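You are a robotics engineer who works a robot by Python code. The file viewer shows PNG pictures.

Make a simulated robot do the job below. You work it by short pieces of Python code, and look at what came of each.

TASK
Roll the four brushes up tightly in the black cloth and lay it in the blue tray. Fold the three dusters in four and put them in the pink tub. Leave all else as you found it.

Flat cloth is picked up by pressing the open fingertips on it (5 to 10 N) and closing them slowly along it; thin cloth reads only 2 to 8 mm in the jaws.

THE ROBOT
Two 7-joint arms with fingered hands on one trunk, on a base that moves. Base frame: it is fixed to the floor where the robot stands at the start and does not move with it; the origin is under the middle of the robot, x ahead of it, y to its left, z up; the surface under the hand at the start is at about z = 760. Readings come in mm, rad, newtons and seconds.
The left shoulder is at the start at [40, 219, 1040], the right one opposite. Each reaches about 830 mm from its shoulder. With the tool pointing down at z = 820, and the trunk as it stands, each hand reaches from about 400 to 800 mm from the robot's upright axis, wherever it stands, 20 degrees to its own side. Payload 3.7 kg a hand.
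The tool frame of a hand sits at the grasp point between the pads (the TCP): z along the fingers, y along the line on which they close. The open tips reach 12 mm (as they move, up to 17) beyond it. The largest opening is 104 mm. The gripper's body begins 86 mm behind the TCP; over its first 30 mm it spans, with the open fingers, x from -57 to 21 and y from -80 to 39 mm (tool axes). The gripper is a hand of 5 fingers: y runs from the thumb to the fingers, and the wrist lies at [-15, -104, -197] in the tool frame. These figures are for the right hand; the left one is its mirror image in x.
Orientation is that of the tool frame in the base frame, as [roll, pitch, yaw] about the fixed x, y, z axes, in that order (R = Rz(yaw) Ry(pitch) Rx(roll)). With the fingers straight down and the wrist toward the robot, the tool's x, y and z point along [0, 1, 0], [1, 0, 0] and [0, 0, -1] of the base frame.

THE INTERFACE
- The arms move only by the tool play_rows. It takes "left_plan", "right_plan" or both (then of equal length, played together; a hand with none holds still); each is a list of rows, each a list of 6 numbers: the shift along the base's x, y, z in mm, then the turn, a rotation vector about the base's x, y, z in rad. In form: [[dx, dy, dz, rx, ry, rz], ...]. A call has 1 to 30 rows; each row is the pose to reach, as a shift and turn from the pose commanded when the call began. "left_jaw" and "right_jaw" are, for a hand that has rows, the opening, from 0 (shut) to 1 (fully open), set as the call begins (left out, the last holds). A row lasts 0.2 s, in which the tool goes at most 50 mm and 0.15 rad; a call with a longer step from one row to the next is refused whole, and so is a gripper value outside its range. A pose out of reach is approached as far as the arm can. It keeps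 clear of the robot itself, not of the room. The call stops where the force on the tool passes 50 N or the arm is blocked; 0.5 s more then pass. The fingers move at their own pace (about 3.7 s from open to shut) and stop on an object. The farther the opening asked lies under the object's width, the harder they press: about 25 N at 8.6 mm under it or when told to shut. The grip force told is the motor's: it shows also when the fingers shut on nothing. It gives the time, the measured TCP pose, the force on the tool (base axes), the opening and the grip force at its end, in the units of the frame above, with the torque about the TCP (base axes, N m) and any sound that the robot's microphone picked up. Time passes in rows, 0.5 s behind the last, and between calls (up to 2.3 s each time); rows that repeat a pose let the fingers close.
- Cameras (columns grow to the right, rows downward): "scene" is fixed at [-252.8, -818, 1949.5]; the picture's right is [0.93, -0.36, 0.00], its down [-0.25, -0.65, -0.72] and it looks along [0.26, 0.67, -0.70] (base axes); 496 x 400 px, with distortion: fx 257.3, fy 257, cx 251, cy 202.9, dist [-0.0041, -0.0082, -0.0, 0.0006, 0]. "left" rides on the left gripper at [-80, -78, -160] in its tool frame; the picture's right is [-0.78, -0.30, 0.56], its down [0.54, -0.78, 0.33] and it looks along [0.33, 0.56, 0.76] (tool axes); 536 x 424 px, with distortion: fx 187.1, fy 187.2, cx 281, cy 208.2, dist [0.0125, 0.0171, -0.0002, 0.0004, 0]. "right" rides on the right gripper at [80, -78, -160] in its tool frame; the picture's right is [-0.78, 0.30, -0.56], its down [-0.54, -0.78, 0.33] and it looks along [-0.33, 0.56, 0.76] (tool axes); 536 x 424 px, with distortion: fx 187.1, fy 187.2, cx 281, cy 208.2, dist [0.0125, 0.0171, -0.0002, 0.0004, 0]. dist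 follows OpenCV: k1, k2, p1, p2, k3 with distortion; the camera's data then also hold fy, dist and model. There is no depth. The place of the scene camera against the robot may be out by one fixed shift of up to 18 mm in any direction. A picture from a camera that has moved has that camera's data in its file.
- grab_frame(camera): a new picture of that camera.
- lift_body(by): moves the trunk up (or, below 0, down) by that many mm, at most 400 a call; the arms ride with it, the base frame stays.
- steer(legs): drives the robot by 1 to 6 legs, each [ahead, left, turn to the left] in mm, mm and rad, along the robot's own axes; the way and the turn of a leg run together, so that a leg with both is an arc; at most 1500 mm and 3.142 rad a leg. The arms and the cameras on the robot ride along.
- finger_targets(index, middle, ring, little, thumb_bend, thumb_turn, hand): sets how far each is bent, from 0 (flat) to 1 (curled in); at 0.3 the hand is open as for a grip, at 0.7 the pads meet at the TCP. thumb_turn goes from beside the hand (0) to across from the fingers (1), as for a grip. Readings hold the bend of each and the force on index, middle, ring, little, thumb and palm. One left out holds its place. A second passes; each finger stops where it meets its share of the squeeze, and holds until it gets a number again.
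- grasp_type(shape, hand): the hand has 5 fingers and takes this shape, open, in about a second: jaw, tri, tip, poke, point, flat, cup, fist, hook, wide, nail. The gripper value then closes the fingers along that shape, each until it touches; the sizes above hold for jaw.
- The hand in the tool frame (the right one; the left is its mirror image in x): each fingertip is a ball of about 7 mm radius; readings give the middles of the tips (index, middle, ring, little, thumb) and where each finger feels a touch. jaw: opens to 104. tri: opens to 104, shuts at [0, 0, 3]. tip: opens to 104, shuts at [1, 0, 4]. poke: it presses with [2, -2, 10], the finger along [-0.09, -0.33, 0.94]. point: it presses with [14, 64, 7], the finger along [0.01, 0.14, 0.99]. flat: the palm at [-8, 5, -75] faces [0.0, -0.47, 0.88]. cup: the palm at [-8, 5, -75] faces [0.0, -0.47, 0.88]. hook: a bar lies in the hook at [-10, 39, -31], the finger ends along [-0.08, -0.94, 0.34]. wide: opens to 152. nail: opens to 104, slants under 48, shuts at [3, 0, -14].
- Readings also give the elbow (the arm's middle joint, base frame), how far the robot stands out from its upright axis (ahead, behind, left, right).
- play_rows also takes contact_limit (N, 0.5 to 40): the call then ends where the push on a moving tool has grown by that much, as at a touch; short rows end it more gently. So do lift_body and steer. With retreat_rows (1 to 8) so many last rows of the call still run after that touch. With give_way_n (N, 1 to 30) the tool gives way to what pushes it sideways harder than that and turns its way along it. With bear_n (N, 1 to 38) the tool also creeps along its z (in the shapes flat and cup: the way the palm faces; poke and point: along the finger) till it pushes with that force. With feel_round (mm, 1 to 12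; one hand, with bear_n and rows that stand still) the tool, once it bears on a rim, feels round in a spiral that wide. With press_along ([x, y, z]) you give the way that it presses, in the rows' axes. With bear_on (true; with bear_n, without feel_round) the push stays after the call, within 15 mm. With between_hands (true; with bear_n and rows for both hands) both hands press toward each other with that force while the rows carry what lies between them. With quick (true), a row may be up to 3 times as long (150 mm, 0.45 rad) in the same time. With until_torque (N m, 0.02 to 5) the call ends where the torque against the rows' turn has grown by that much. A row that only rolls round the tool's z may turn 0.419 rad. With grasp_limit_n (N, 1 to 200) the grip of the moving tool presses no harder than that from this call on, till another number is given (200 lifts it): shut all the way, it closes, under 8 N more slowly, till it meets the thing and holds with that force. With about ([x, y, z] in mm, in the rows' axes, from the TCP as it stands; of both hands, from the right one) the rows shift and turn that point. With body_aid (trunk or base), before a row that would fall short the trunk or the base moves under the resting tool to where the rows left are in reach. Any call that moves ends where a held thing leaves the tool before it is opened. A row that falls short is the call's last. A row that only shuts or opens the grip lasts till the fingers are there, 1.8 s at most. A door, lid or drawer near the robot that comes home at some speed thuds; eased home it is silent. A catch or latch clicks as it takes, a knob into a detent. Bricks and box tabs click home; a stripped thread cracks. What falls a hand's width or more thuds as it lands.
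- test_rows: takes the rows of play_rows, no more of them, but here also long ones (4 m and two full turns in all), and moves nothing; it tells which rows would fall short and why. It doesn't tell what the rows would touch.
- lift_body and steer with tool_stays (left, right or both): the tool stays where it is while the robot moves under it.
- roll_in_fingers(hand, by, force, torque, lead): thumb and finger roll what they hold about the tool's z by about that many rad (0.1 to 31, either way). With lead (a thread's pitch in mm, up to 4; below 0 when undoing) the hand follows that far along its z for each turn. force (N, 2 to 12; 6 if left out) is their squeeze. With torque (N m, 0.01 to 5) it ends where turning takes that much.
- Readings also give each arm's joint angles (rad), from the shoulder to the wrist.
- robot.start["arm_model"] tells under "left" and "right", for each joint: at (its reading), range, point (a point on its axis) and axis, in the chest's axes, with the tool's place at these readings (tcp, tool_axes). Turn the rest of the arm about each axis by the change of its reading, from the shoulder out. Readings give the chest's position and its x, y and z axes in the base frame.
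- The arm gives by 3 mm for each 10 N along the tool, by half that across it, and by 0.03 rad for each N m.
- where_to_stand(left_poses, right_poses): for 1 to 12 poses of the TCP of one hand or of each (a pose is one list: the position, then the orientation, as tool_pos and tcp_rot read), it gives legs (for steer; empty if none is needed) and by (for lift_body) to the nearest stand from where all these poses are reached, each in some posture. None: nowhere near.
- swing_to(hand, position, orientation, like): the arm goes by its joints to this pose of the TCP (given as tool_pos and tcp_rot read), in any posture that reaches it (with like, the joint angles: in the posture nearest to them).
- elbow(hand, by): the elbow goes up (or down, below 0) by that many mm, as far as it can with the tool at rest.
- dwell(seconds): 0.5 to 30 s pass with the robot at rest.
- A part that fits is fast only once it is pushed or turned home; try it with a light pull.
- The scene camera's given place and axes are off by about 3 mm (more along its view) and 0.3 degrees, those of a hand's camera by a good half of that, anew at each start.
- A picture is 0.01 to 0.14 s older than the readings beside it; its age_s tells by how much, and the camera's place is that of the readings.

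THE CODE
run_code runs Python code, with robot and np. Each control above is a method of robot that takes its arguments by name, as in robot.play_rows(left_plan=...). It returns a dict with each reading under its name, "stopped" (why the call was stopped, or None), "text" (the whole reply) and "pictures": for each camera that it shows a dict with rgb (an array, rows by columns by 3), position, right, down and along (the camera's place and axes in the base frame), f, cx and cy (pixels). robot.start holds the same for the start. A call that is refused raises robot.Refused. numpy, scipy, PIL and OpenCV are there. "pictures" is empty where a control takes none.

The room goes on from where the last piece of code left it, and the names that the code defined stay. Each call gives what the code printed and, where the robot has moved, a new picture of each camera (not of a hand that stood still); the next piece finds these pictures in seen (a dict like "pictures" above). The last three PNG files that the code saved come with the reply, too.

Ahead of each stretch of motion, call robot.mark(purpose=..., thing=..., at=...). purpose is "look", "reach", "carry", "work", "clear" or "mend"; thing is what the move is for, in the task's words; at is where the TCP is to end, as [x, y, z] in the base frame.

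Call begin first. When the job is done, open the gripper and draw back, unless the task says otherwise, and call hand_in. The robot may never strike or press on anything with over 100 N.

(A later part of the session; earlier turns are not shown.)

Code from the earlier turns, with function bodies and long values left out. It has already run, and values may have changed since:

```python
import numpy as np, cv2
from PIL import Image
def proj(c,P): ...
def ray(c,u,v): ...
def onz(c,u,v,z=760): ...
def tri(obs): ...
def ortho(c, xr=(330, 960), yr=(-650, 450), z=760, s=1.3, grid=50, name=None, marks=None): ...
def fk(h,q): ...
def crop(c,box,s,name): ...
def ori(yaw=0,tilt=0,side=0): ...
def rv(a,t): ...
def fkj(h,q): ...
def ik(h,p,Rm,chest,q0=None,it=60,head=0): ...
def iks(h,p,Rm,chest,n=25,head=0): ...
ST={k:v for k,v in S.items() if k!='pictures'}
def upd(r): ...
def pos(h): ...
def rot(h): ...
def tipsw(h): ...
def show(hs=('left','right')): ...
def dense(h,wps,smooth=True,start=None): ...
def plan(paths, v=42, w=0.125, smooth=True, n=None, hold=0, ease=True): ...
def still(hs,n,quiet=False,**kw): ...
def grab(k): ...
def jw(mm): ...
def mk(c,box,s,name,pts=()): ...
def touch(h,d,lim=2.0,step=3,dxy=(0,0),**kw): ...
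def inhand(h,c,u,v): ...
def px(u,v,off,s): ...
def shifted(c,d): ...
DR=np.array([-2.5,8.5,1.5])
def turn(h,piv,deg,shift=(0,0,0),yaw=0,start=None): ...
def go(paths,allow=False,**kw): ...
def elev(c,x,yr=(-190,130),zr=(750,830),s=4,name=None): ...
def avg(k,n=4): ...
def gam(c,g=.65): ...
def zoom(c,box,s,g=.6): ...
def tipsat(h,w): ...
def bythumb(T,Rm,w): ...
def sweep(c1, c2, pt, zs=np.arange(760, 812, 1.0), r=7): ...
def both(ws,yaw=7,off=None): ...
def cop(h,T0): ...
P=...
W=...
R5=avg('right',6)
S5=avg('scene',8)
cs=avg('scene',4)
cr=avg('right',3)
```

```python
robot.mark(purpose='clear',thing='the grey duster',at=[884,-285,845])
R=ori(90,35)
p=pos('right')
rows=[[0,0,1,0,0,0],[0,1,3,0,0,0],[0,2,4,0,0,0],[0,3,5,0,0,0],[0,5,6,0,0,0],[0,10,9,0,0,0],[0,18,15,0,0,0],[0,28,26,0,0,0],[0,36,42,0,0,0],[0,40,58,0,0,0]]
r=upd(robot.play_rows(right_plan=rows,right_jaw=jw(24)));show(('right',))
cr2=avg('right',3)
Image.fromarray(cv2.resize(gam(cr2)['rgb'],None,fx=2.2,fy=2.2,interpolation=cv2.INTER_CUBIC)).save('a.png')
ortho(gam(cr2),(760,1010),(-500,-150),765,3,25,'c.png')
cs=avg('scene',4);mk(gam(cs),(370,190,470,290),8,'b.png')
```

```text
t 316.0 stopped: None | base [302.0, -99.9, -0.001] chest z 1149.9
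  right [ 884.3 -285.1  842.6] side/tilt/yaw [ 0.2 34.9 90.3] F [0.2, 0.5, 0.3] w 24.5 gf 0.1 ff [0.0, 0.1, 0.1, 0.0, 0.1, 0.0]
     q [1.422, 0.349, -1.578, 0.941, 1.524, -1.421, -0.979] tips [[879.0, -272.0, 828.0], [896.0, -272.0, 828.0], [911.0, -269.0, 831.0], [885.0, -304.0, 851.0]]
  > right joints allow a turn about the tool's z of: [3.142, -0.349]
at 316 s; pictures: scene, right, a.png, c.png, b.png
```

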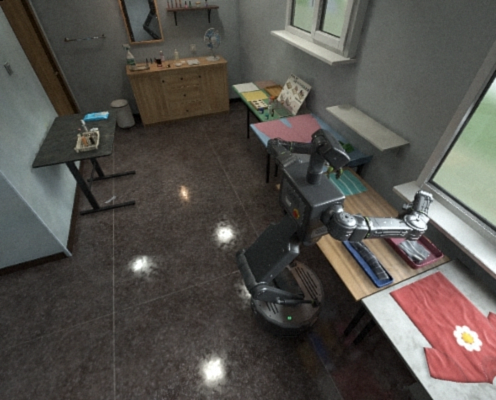

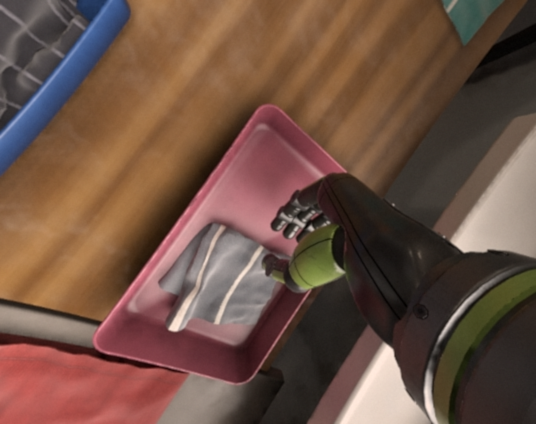

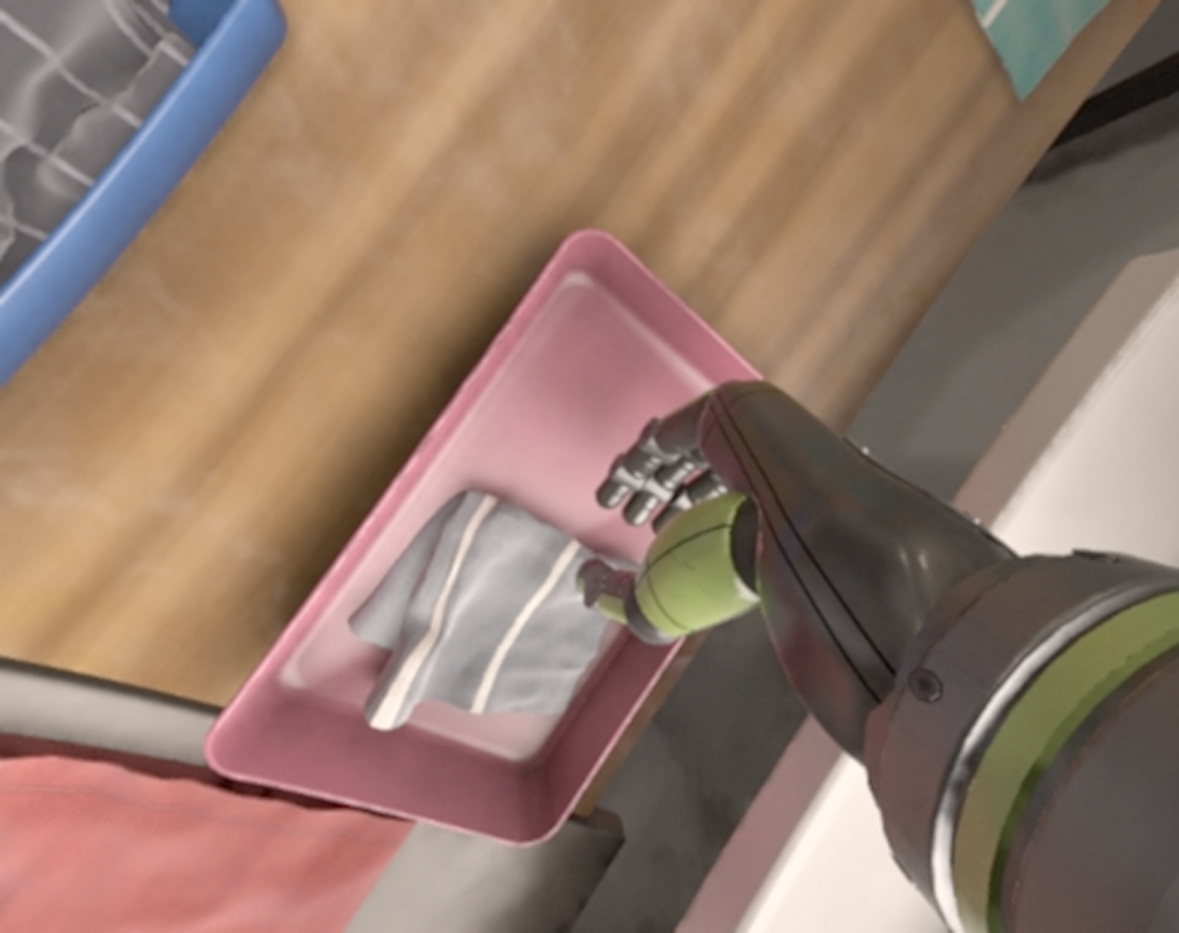

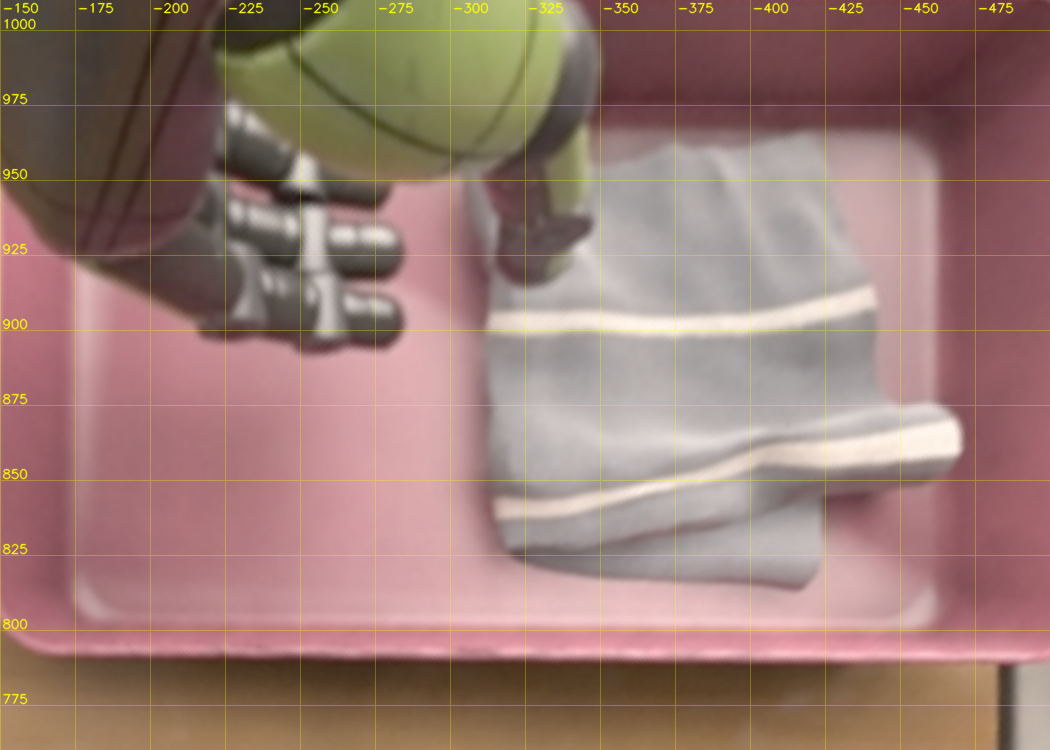

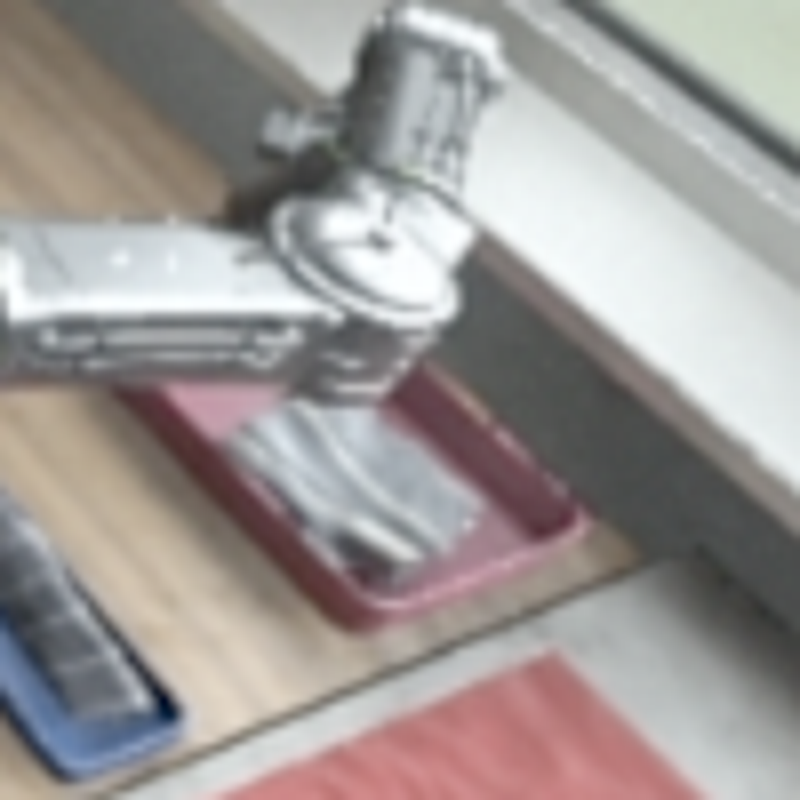

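```python
def sw2(c1,c2,xy,z0=765,**k):
    return sweep(c1,c2,(xy[0],xy[1],z0),**k)
for xy in [(864,-468),(862,-450),(858,-420),(856,-400),(847,-375),(842,-345),(841,-318),(903,-318),(902,-380),(910,-438),(818,-415),(822,-370),(832,-360),(840,-400),(962,-420),(955,-370)]:
    print(xy,sw2(cr2,cr,xy,zs=np.arange(755,830,1.),r=9))
a=zoom(cr,(140,190,350,360),4,.9);b=zoom(cr2,(140,190,350,360),4,.9)
Image.fromarray(np.hstack([a,b])).save('a.png')
print(cr['position'],cr2['position'])
```

```text
(864, -468) (array([ 857.9, -446.5,  791. ]), np.float64(0.87))
(862, -450) (array([ 859.7, -442.5,  775. ]), np.float64(0.99))
(858, -420) (array([ 855.5, -412.4,  777. ]), np.float64(0.99))
(856, -400) (array([ 857.8, -405. ,  756. ]), np.float64(0.84))
(847, -375) (array([ 838.5, -351.6,  816. ]), np.float64(-0.16))
(842, -345) (array([ 836.4, -332. ,  803. ]), np.float64(0.37))
(841, -318) (array([ 842.4, -320.4,  755. ]), np.float64(0.31))
(903, -318) (array([ 885.2, -307.2,  811. ]), np.float64(0.46))
(902, -380) (array([ 900.9, -378.6,  768. ]), np.float64(0.95))
(910, -438) (array([ 909.6, -437.3,  766. ]), np.float64(0.93))
(818, -415) (array([ 818.5, -421.2,  755. ]), np.float64(0.96))
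(822, -370) (array([ 820.6, -360.8,  786. ]), np.float64(0.94))
(832, -360) (array([ 828.8, -348. ,  795. ]), np.float64(0.92))
(840, -400) (array([ 841.4, -405.6,  755. ]), np.float64(0.94))
(962, -420) (array([ 963.2, -421.3,  763. ]), np.float64(0.99))
(955, -370) (array([ 952. , -367.8,  770. ]), np.float64(0.86))
[ 805.1 -298.4  961. ] [ 804.7 -258.3 1019. ]
at 316 s; pictures: a.png
```

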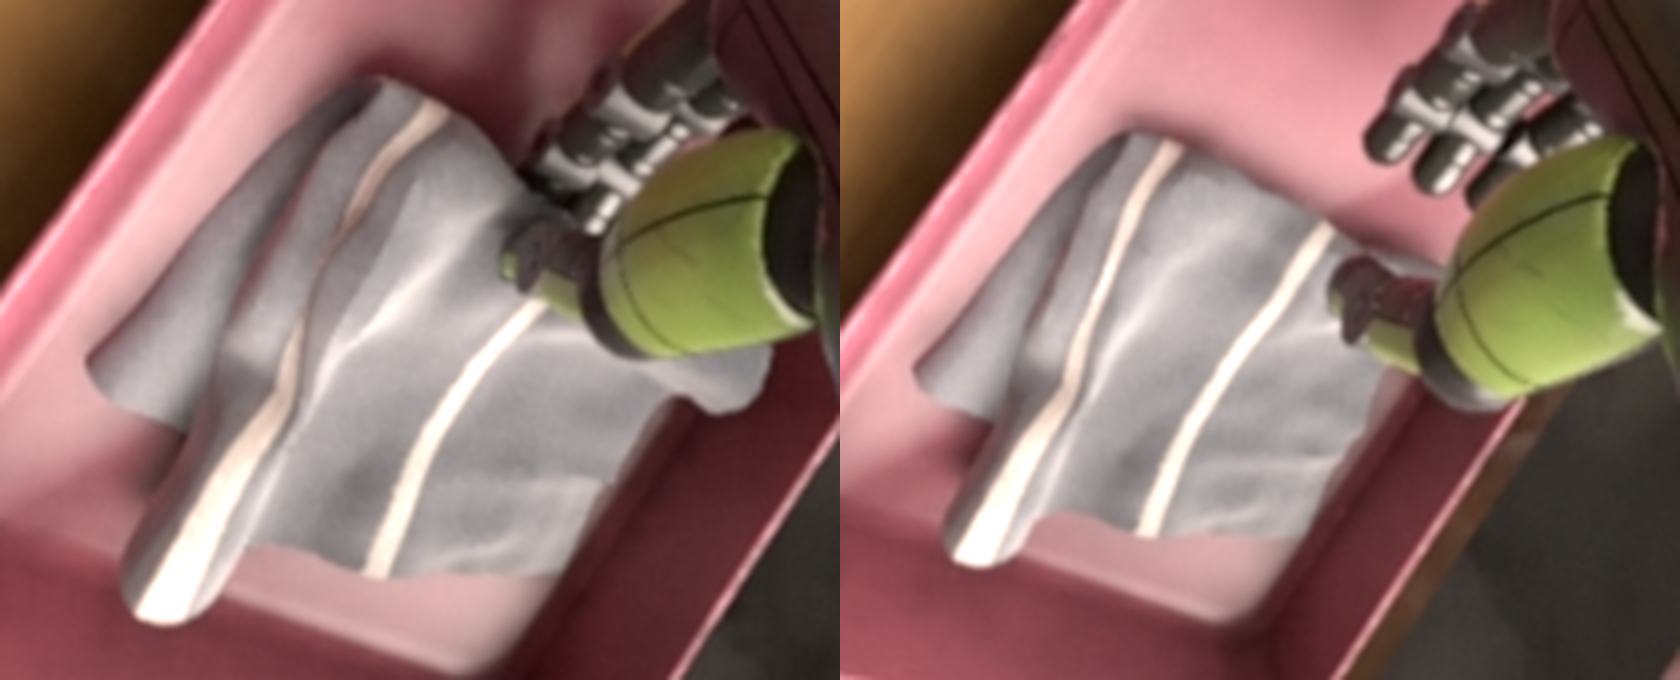

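```python
R=ori(90,35)
P=[((886,-370,838),R),((884,-420,815),R),((880,-430,796),R),((862,-430,785),R),((846,-430,781),R)]
go({'right':P},test=True)
```

```text
7 rows every row is in reach
right fingertips at the last pose, as now bent (base frame): [[840.0, -417.0, 766.0], [857.0, -417.0, 766.0], [873.0, -414.0, 769.0], [888.0, -406.0, 778.0], [846.0, -448.0, 790.0]]
at 316 s; pictures: scene
```

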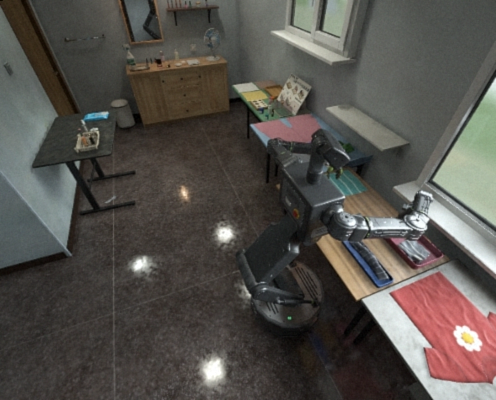

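```python
robot.mark(purpose='work',thing='the grey duster',at=[846,-430,780])
go({'right':P[:3]},right_jaw=0,grasp_limit_n=3,v=36)
go({'right':[((864,-430,785),R),((846,-430,780),R)]},v=9,contact_limit=3)
cr3=avg('right',3)
Image.fromarray(cv2.resize(gam(cr3)['rgb'],None,fx=2.2,fy=2.2,interpolation=cv2.INTER_CUBIC)).save('a.png')
ortho(gam(cr3),(760,1010),(-500,-150),765,3,25,'c.png')
```

```text
t 317.7 stopped: None | base [302.0, -99.9, -0.001] chest z 1150.7
  right [ 879.6 -430.8  796. ] side/tilt/yaw [-0.1 35.1 89.6] F [0.2, 0.4, 0.3] w 0.0 gf 2.8 ff [0.0, 0.1, 0.1, 0.1, 0.1, 0.0]
     q [1.33, 0.574, -1.562, 0.876, 1.525, -1.335, -1.258] tips [[874.0, -430.0, 790.0], [892.0, -431.0, 791.0], [906.0, -429.0, 793.0], [880.0, -438.0, 798.0]]
  > right joints allow a turn about the tool's z of: [3.316, -0.349]
t 319.6 stopped: None | base [302.0, -99.9, -0.001] chest z 1150.7
  right [ 846.2 -429.5  780.1] side/tilt/yaw [-0.1 35.1 90.1] F [0.3, 0.7, 0.1] w 0.0 gf 2.8 ff [0.0, 0.1, 0.1, 0.0, 0.1, 0.0]
     q [1.29, 0.684, -1.571, 1.1, 1.484, -1.299, -1.148] tips [[840.0, -429.0, 774.0], [857.0, -431.0, 776.0], [874.0, -431.0, 780.0], [846.0, -437.0, 781.0]]
  > right joints allow a turn about the tool's z of: [3.665, -0.698]
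at 320 s; pictures: scene, right, a.png, c.png
```

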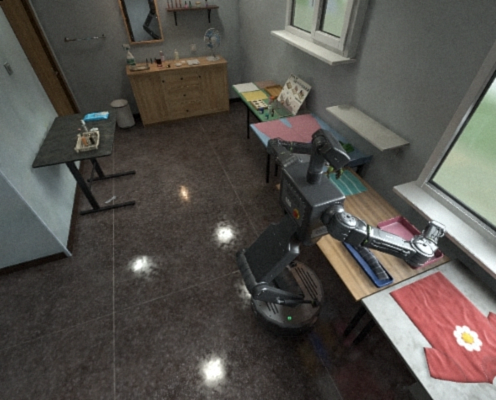

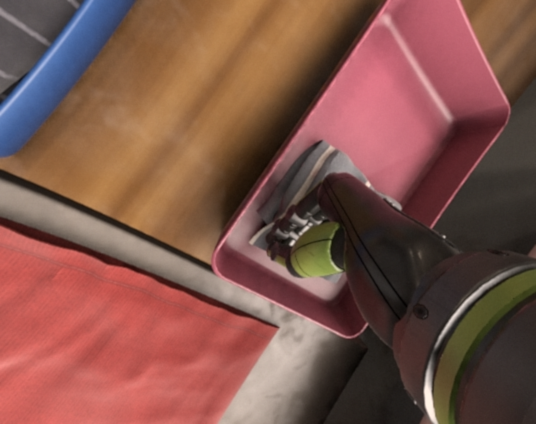

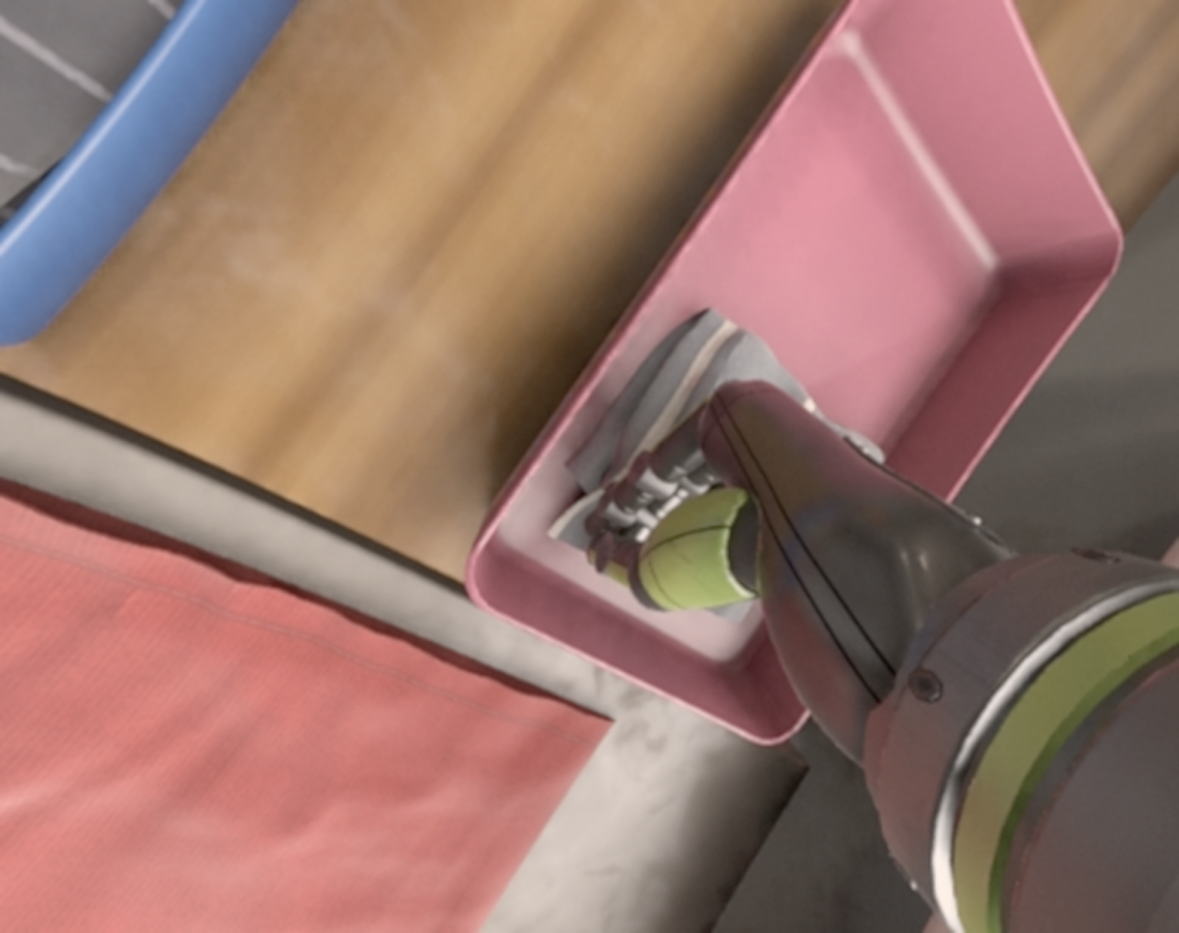

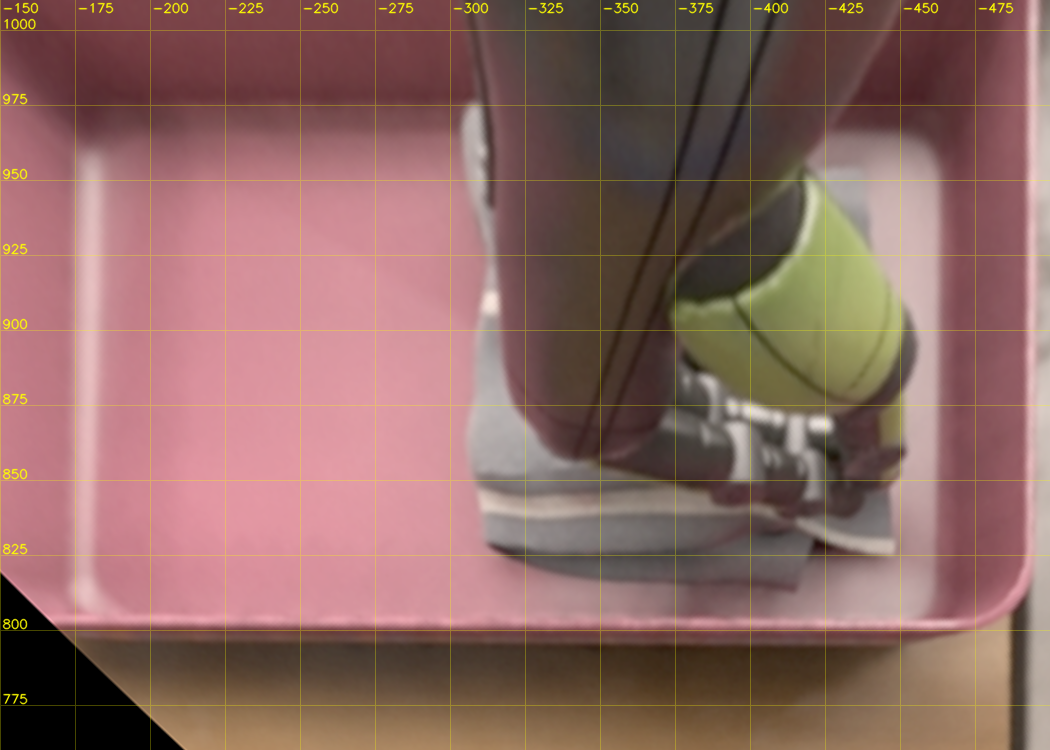

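```python
cl=avg('left',4)
Image.fromarray(cv2.resize(gam(cl)['rgb'],None,fx=2.2,fy=2.2,interpolation=cv2.INTER_CUBIC)).save('a.png')
ortho(gam(cl),(420,1060),(90,460),761,2,50,'c.png')
cs=avg('scene',4);ortho(gam(cs),(420,1060),(90,460),761,2,50,'b.png')
```

```text
at 320 s; pictures: a.png, c.png, b.png
```

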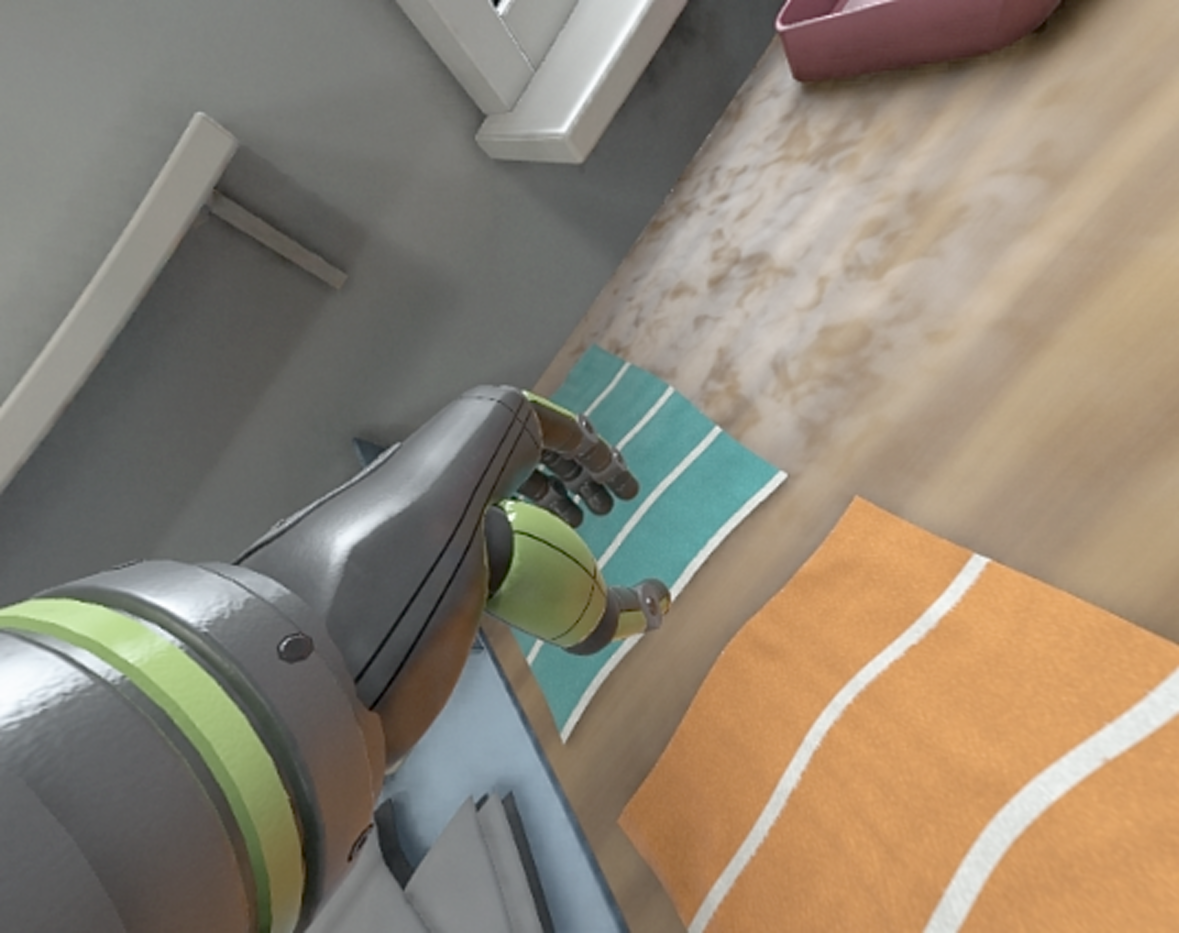

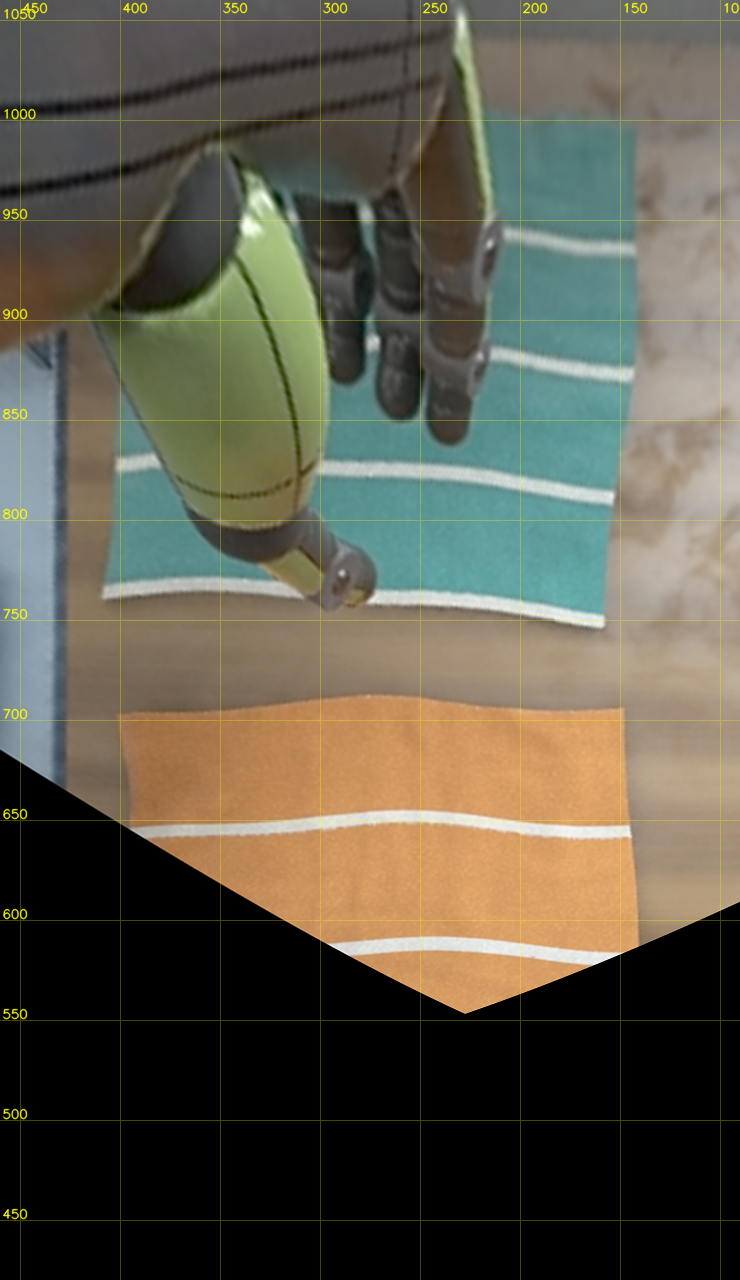

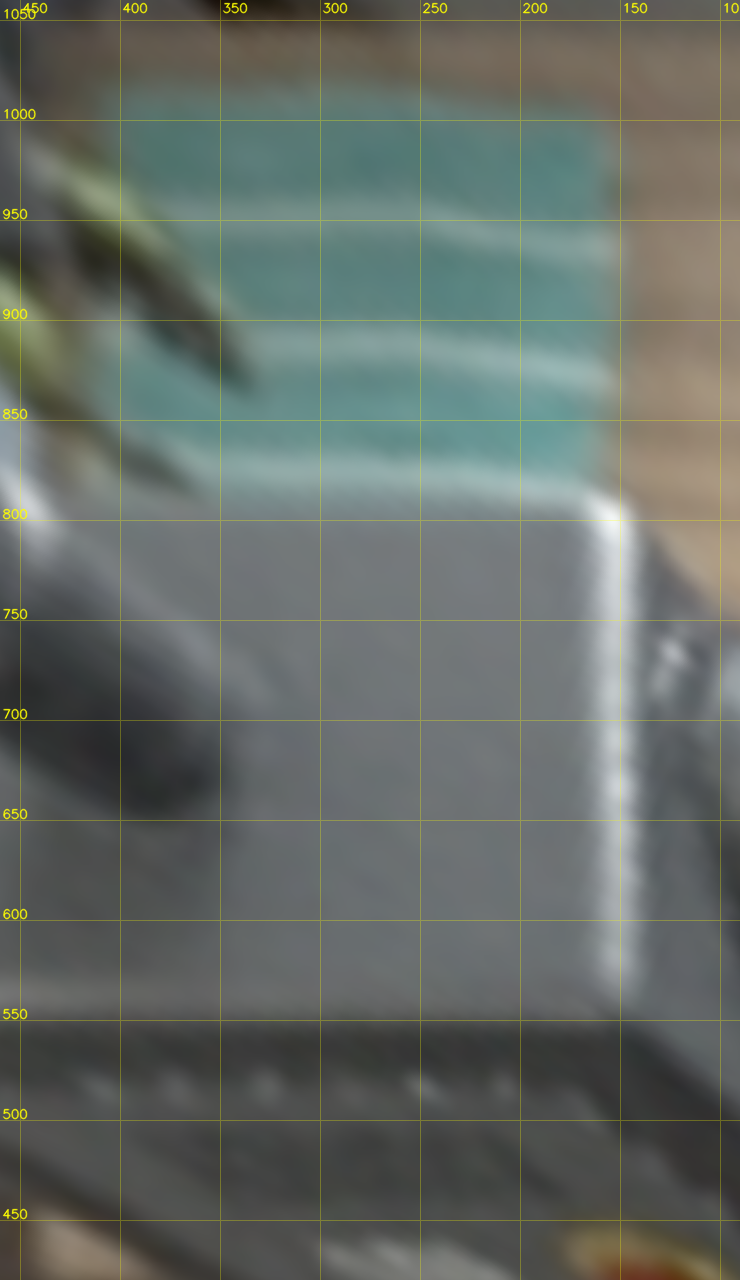

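```python
print(onz(cs,803/3,546/3,0),onz(cs,828/3,528/3,0),onz(cs,745/3,414/3,0))
print([l for l in ST['text'].split('\n') if l.startswith('stands')])
PR=[((848,-426,822),ori(90,33)),((862,-380,868),ori(72,24)),((892,-190,878),ori(4,0.6))]
PL=[((760,215,880),ori(-23,0)),((800,160,880),ori(-17,0)),((897,22,880),ori(-4,0.6))]
go({'right':PR,'left':PL},test=True)
```

```text
[ 788.43 1318.43    0.  ] [ 929.79 1386.91    0.  ] [ 935.1 2353.     0. ]
['stands out: [600.0, 350.0, 600.0, 470.0]']
16 rows every row is in reach
left fingertips at the last pose, as now bent (base frame): [[923.0, 14.0, 876.0], [924.0, 30.0, 876.0], [927.0, 48.0, 880.0], [930.0, 63.0, 892.0], [869.0, 24.0, 878.0]]
right fingertips at the last pose, as now bent (base frame): [[895.0, -184.0, 874.0], [894.0, -201.0, 874.0], [893.0, -217.0, 877.0], [897.0, -232.0, 890.0], [885.0, -190.0, 875.0]]
at 320 s; pictures: scene
```

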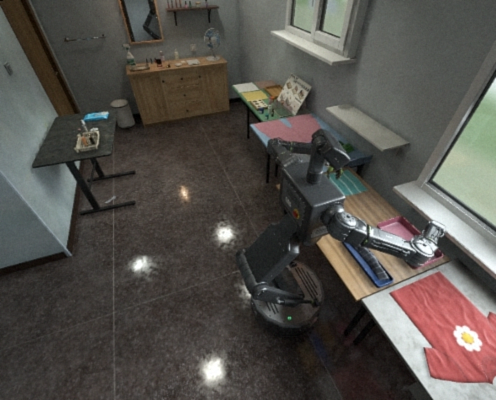

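```python
robot.mark(purpose='reach',thing='the teal duster',at=[880,166,878])
go({'right':PR,'left':PL},right_jaw=jw(40),left_jaw=jw(40))
cr=avg('right',3)
Image.fromarray(cv2.resize(gam(cr)['rgb'],None,fx=2.2,fy=2.2,interpolation=cv2.INTER_CUBIC)).save('a.png')
ortho(gam(cr),(760,1010),(-500,-150),765,3,25,'c.png')
cs=avg('scene',4);mk(gam(cs),(370,190,470,290),8,'b.png')
```

```text
t 323.9 stopped: None | base [302.0, -99.9, -0.001] chest z 1150.6
  right [ 891.8 -190.3  877.2] side/tilt/yaw [0.1 0.7 4.1] F [-0.1, 0.2, 0.1] w 39.3 gf 0.1 ff [0.0, 0.1, 0.0, 0.0, 0.0, 0.0]
     q [1.37, 0.518, -1.517, 1.566, 0.838, -1.19, 1.103] tips [[918.0, -182.0, 873.0], [919.0, -199.0, 872.0], [922.0, -214.0, 877.0], [863.0, -192.0, 875.0]]
  left [896.6  23.1 880. ] side/tilt/yaw [ 0.2  0.7 -4. ] F [0.4, 0.3, 0.4] w 38.4 gf 0.1 ff [0.0, 0.0, 0.0, 0.0, 0.0, 0.0]
     q [0.937, 0.414, -0.84, 1.569, 0.529, -1.454, 0.688] tips [[924.0, 16.0, 876.0], [925.0, 31.0, 875.0], [926.0, 49.0, 880.0], [869.0, 25.0, 878.0]]
  > left joints allow a turn about the tool's z of: [1.745, -1.92]
  > right joints allow a turn about the tool's z of: [1.92, -1.92]
at 324 s; pictures: scene, right, left, a.png, c.png, b.png
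```

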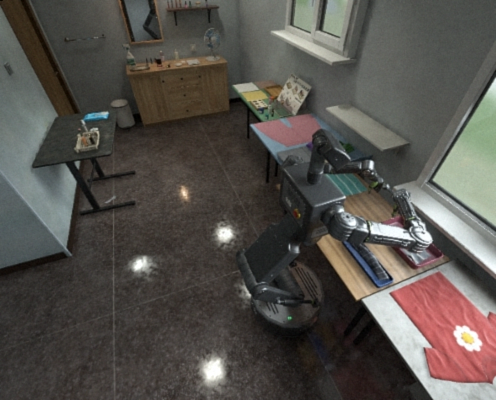

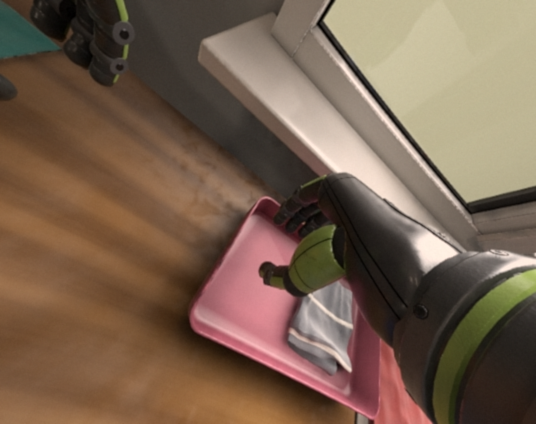

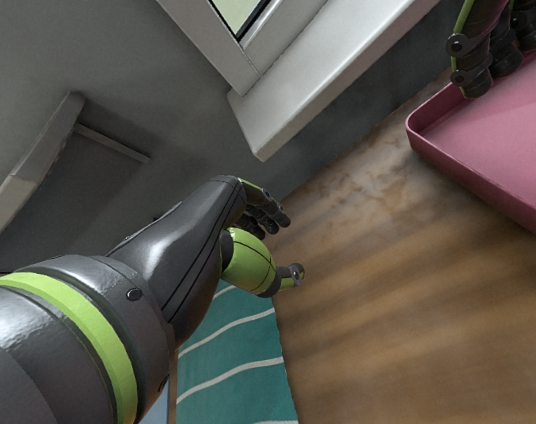

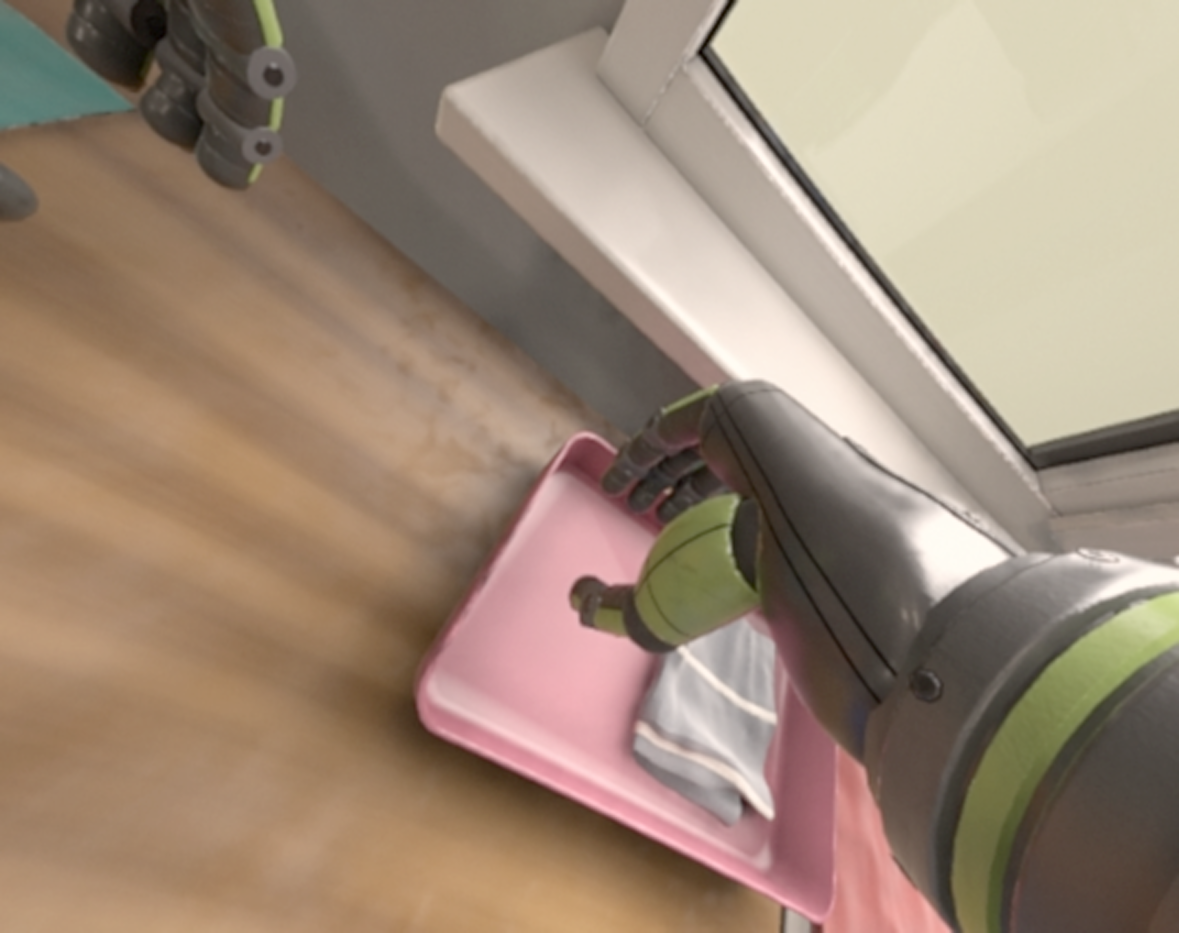

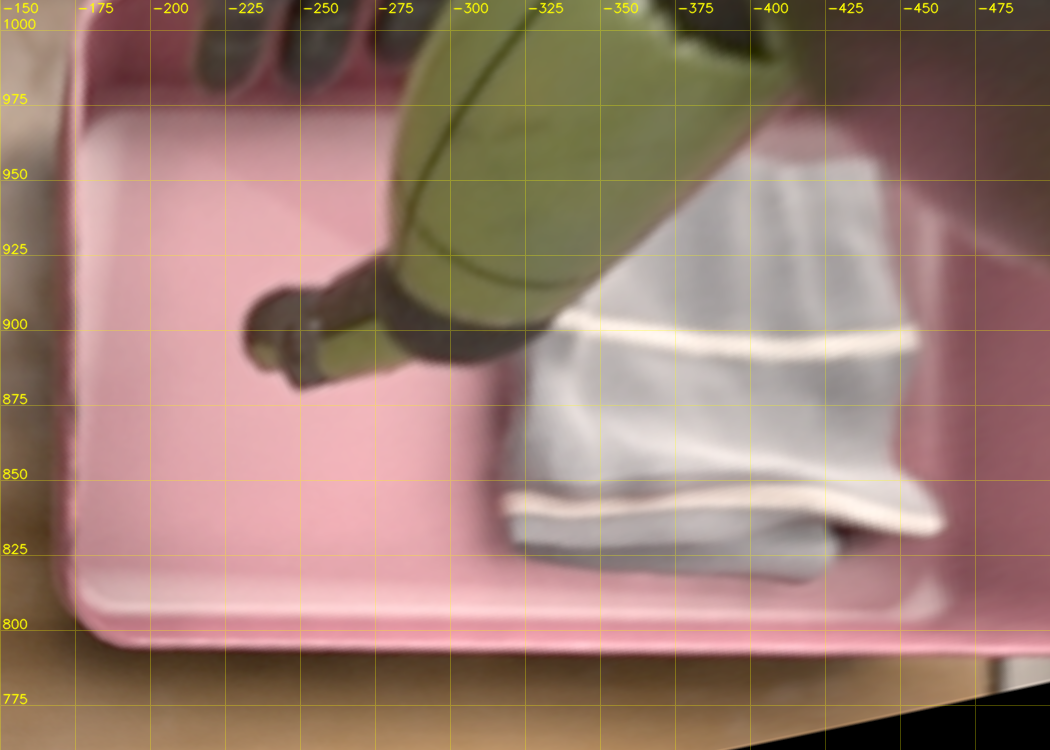

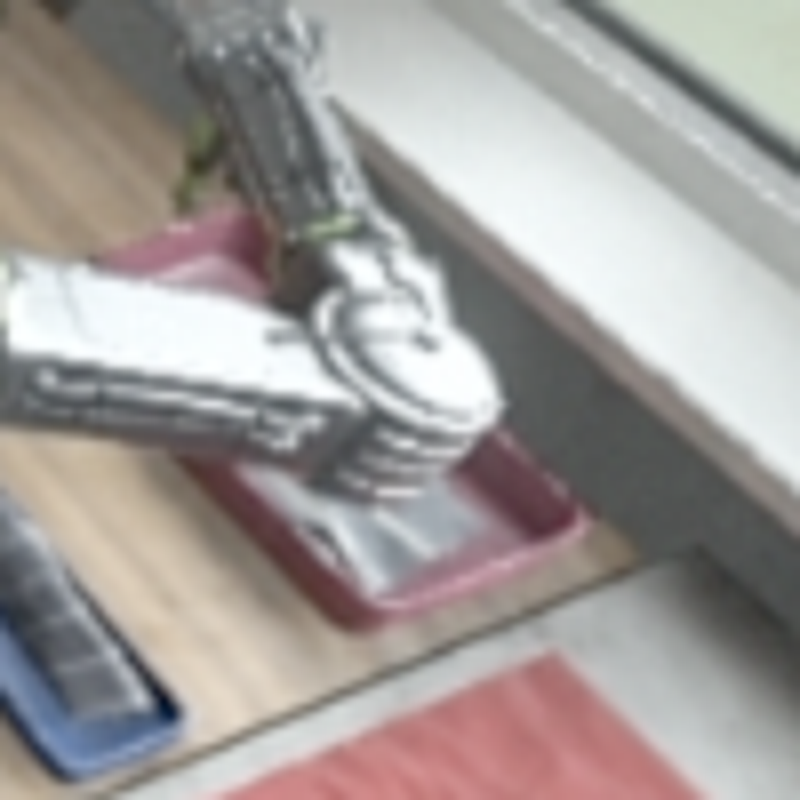

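```python
r=upd(robot.steer(legs=[[-12,355,0]]));show()
cl=avg('left',4);cr=avg('right',4)
a=ortho(gam(cl),(700,1060),(100,450),761,2.4,25);b=ortho(gam(shifted(cr,DR)),(700,1060),(100,450),761,2.4,25)
Image.fromarray(np.hstack([a,b])).save('c.png')
```

```text
t 326.8 stopped: None | base [291.4, 265.8, 0.004] chest z 1150.6
  left [883.  386.7 879.9] side/tilt/yaw [ 0.2  0.7 -3.9] F [-0.2, -0.3, 0.1] w 38.4 gf 0.1 ff [0.1, 0.0, 0.0, 0.0, 0.1, 0.1]
     q [0.937, 0.414, -0.84, 1.567, 0.529, -1.454, 0.688] tips [[910.0, 379.0, 876.0], [911.0, 395.0, 875.0], [913.0, 413.0, 879.0], [855.0, 389.0, 878.0]]
  right [879.  173.5 877.8] side/tilt/yaw [0.1 0.7 4.2] F [0.1, 0.3, 0.3] w 39.3 gf 0.0 ff [0.1, 0.1, 0.0, 0.0, 0.0, 0.0]
     q [1.37, 0.518, -1.517, 1.564, 0.838, -1.19, 1.101] tips [[905.0, 182.0, 874.0], [906.0, 164.0, 873.0], [909.0, 150.0, 878.0], [851.0, 171.0, 876.0]]
at 327 s; pictures: scene, right, left, c.png
```

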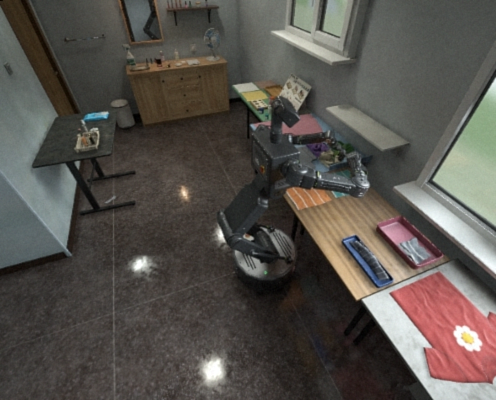

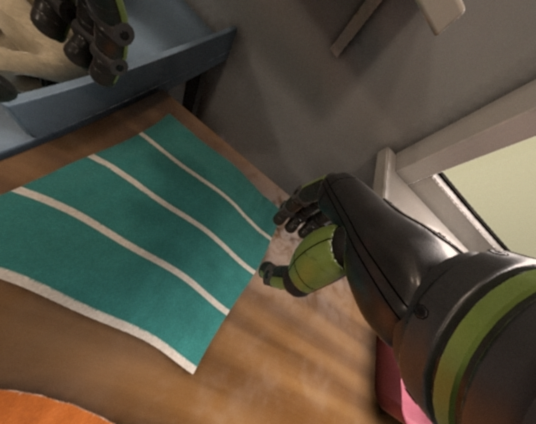

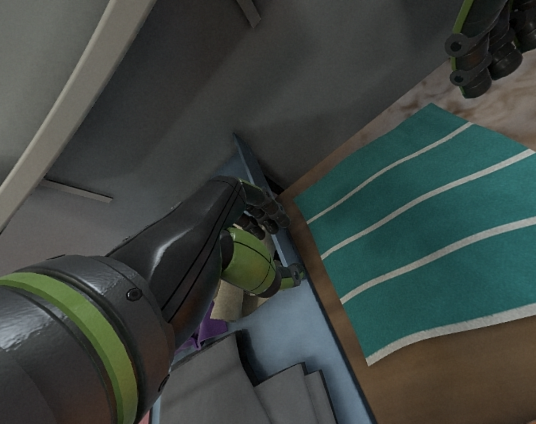

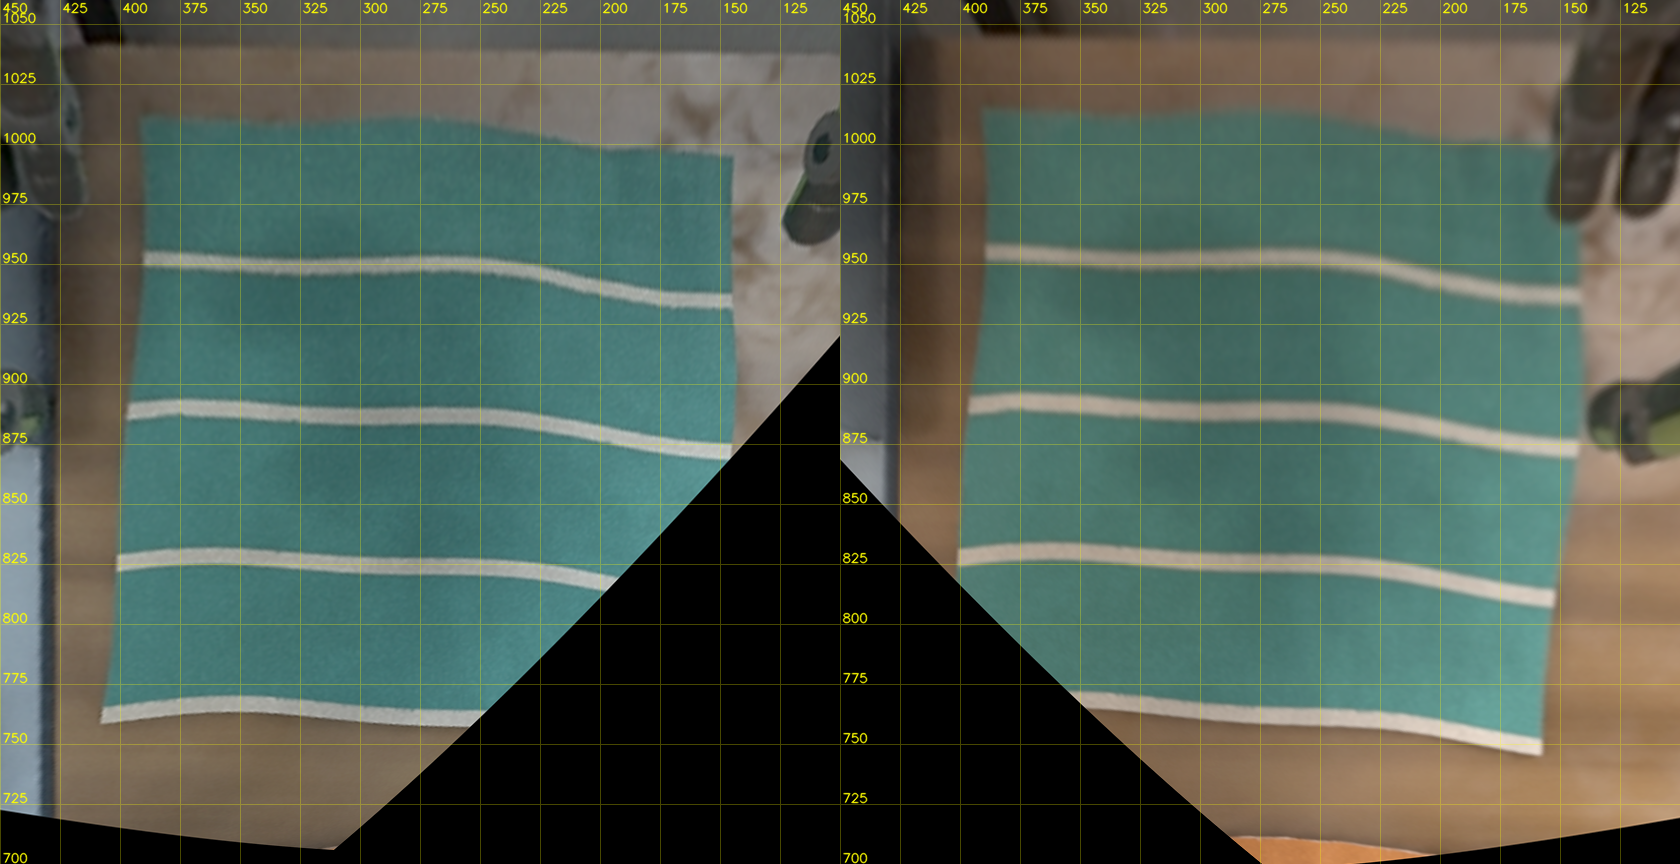

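```python
crs=shifted(cr,DR)
print(cl['position'],crs['position'])
a=ortho(gam(cl),(640,1060),(370,520),761,3,25);b=ortho(gam(crs,.5),(640,1060),(370,520),761,3,25)
Image.fromarray(np.hstack([a,b])).save('c.png')
Image.fromarray(zoom(cr,(0,0,270,200),5,.6)).save('a.png')
Image.fromarray(zoom(cl,(200,110,420,424),4,.7)).save('b.png')
```

```text
[ 802.5  311.8 1040.6] [ 795.2  255.2 1040.7]
at 327 s; pictures: c.png, a.png, b.png
```

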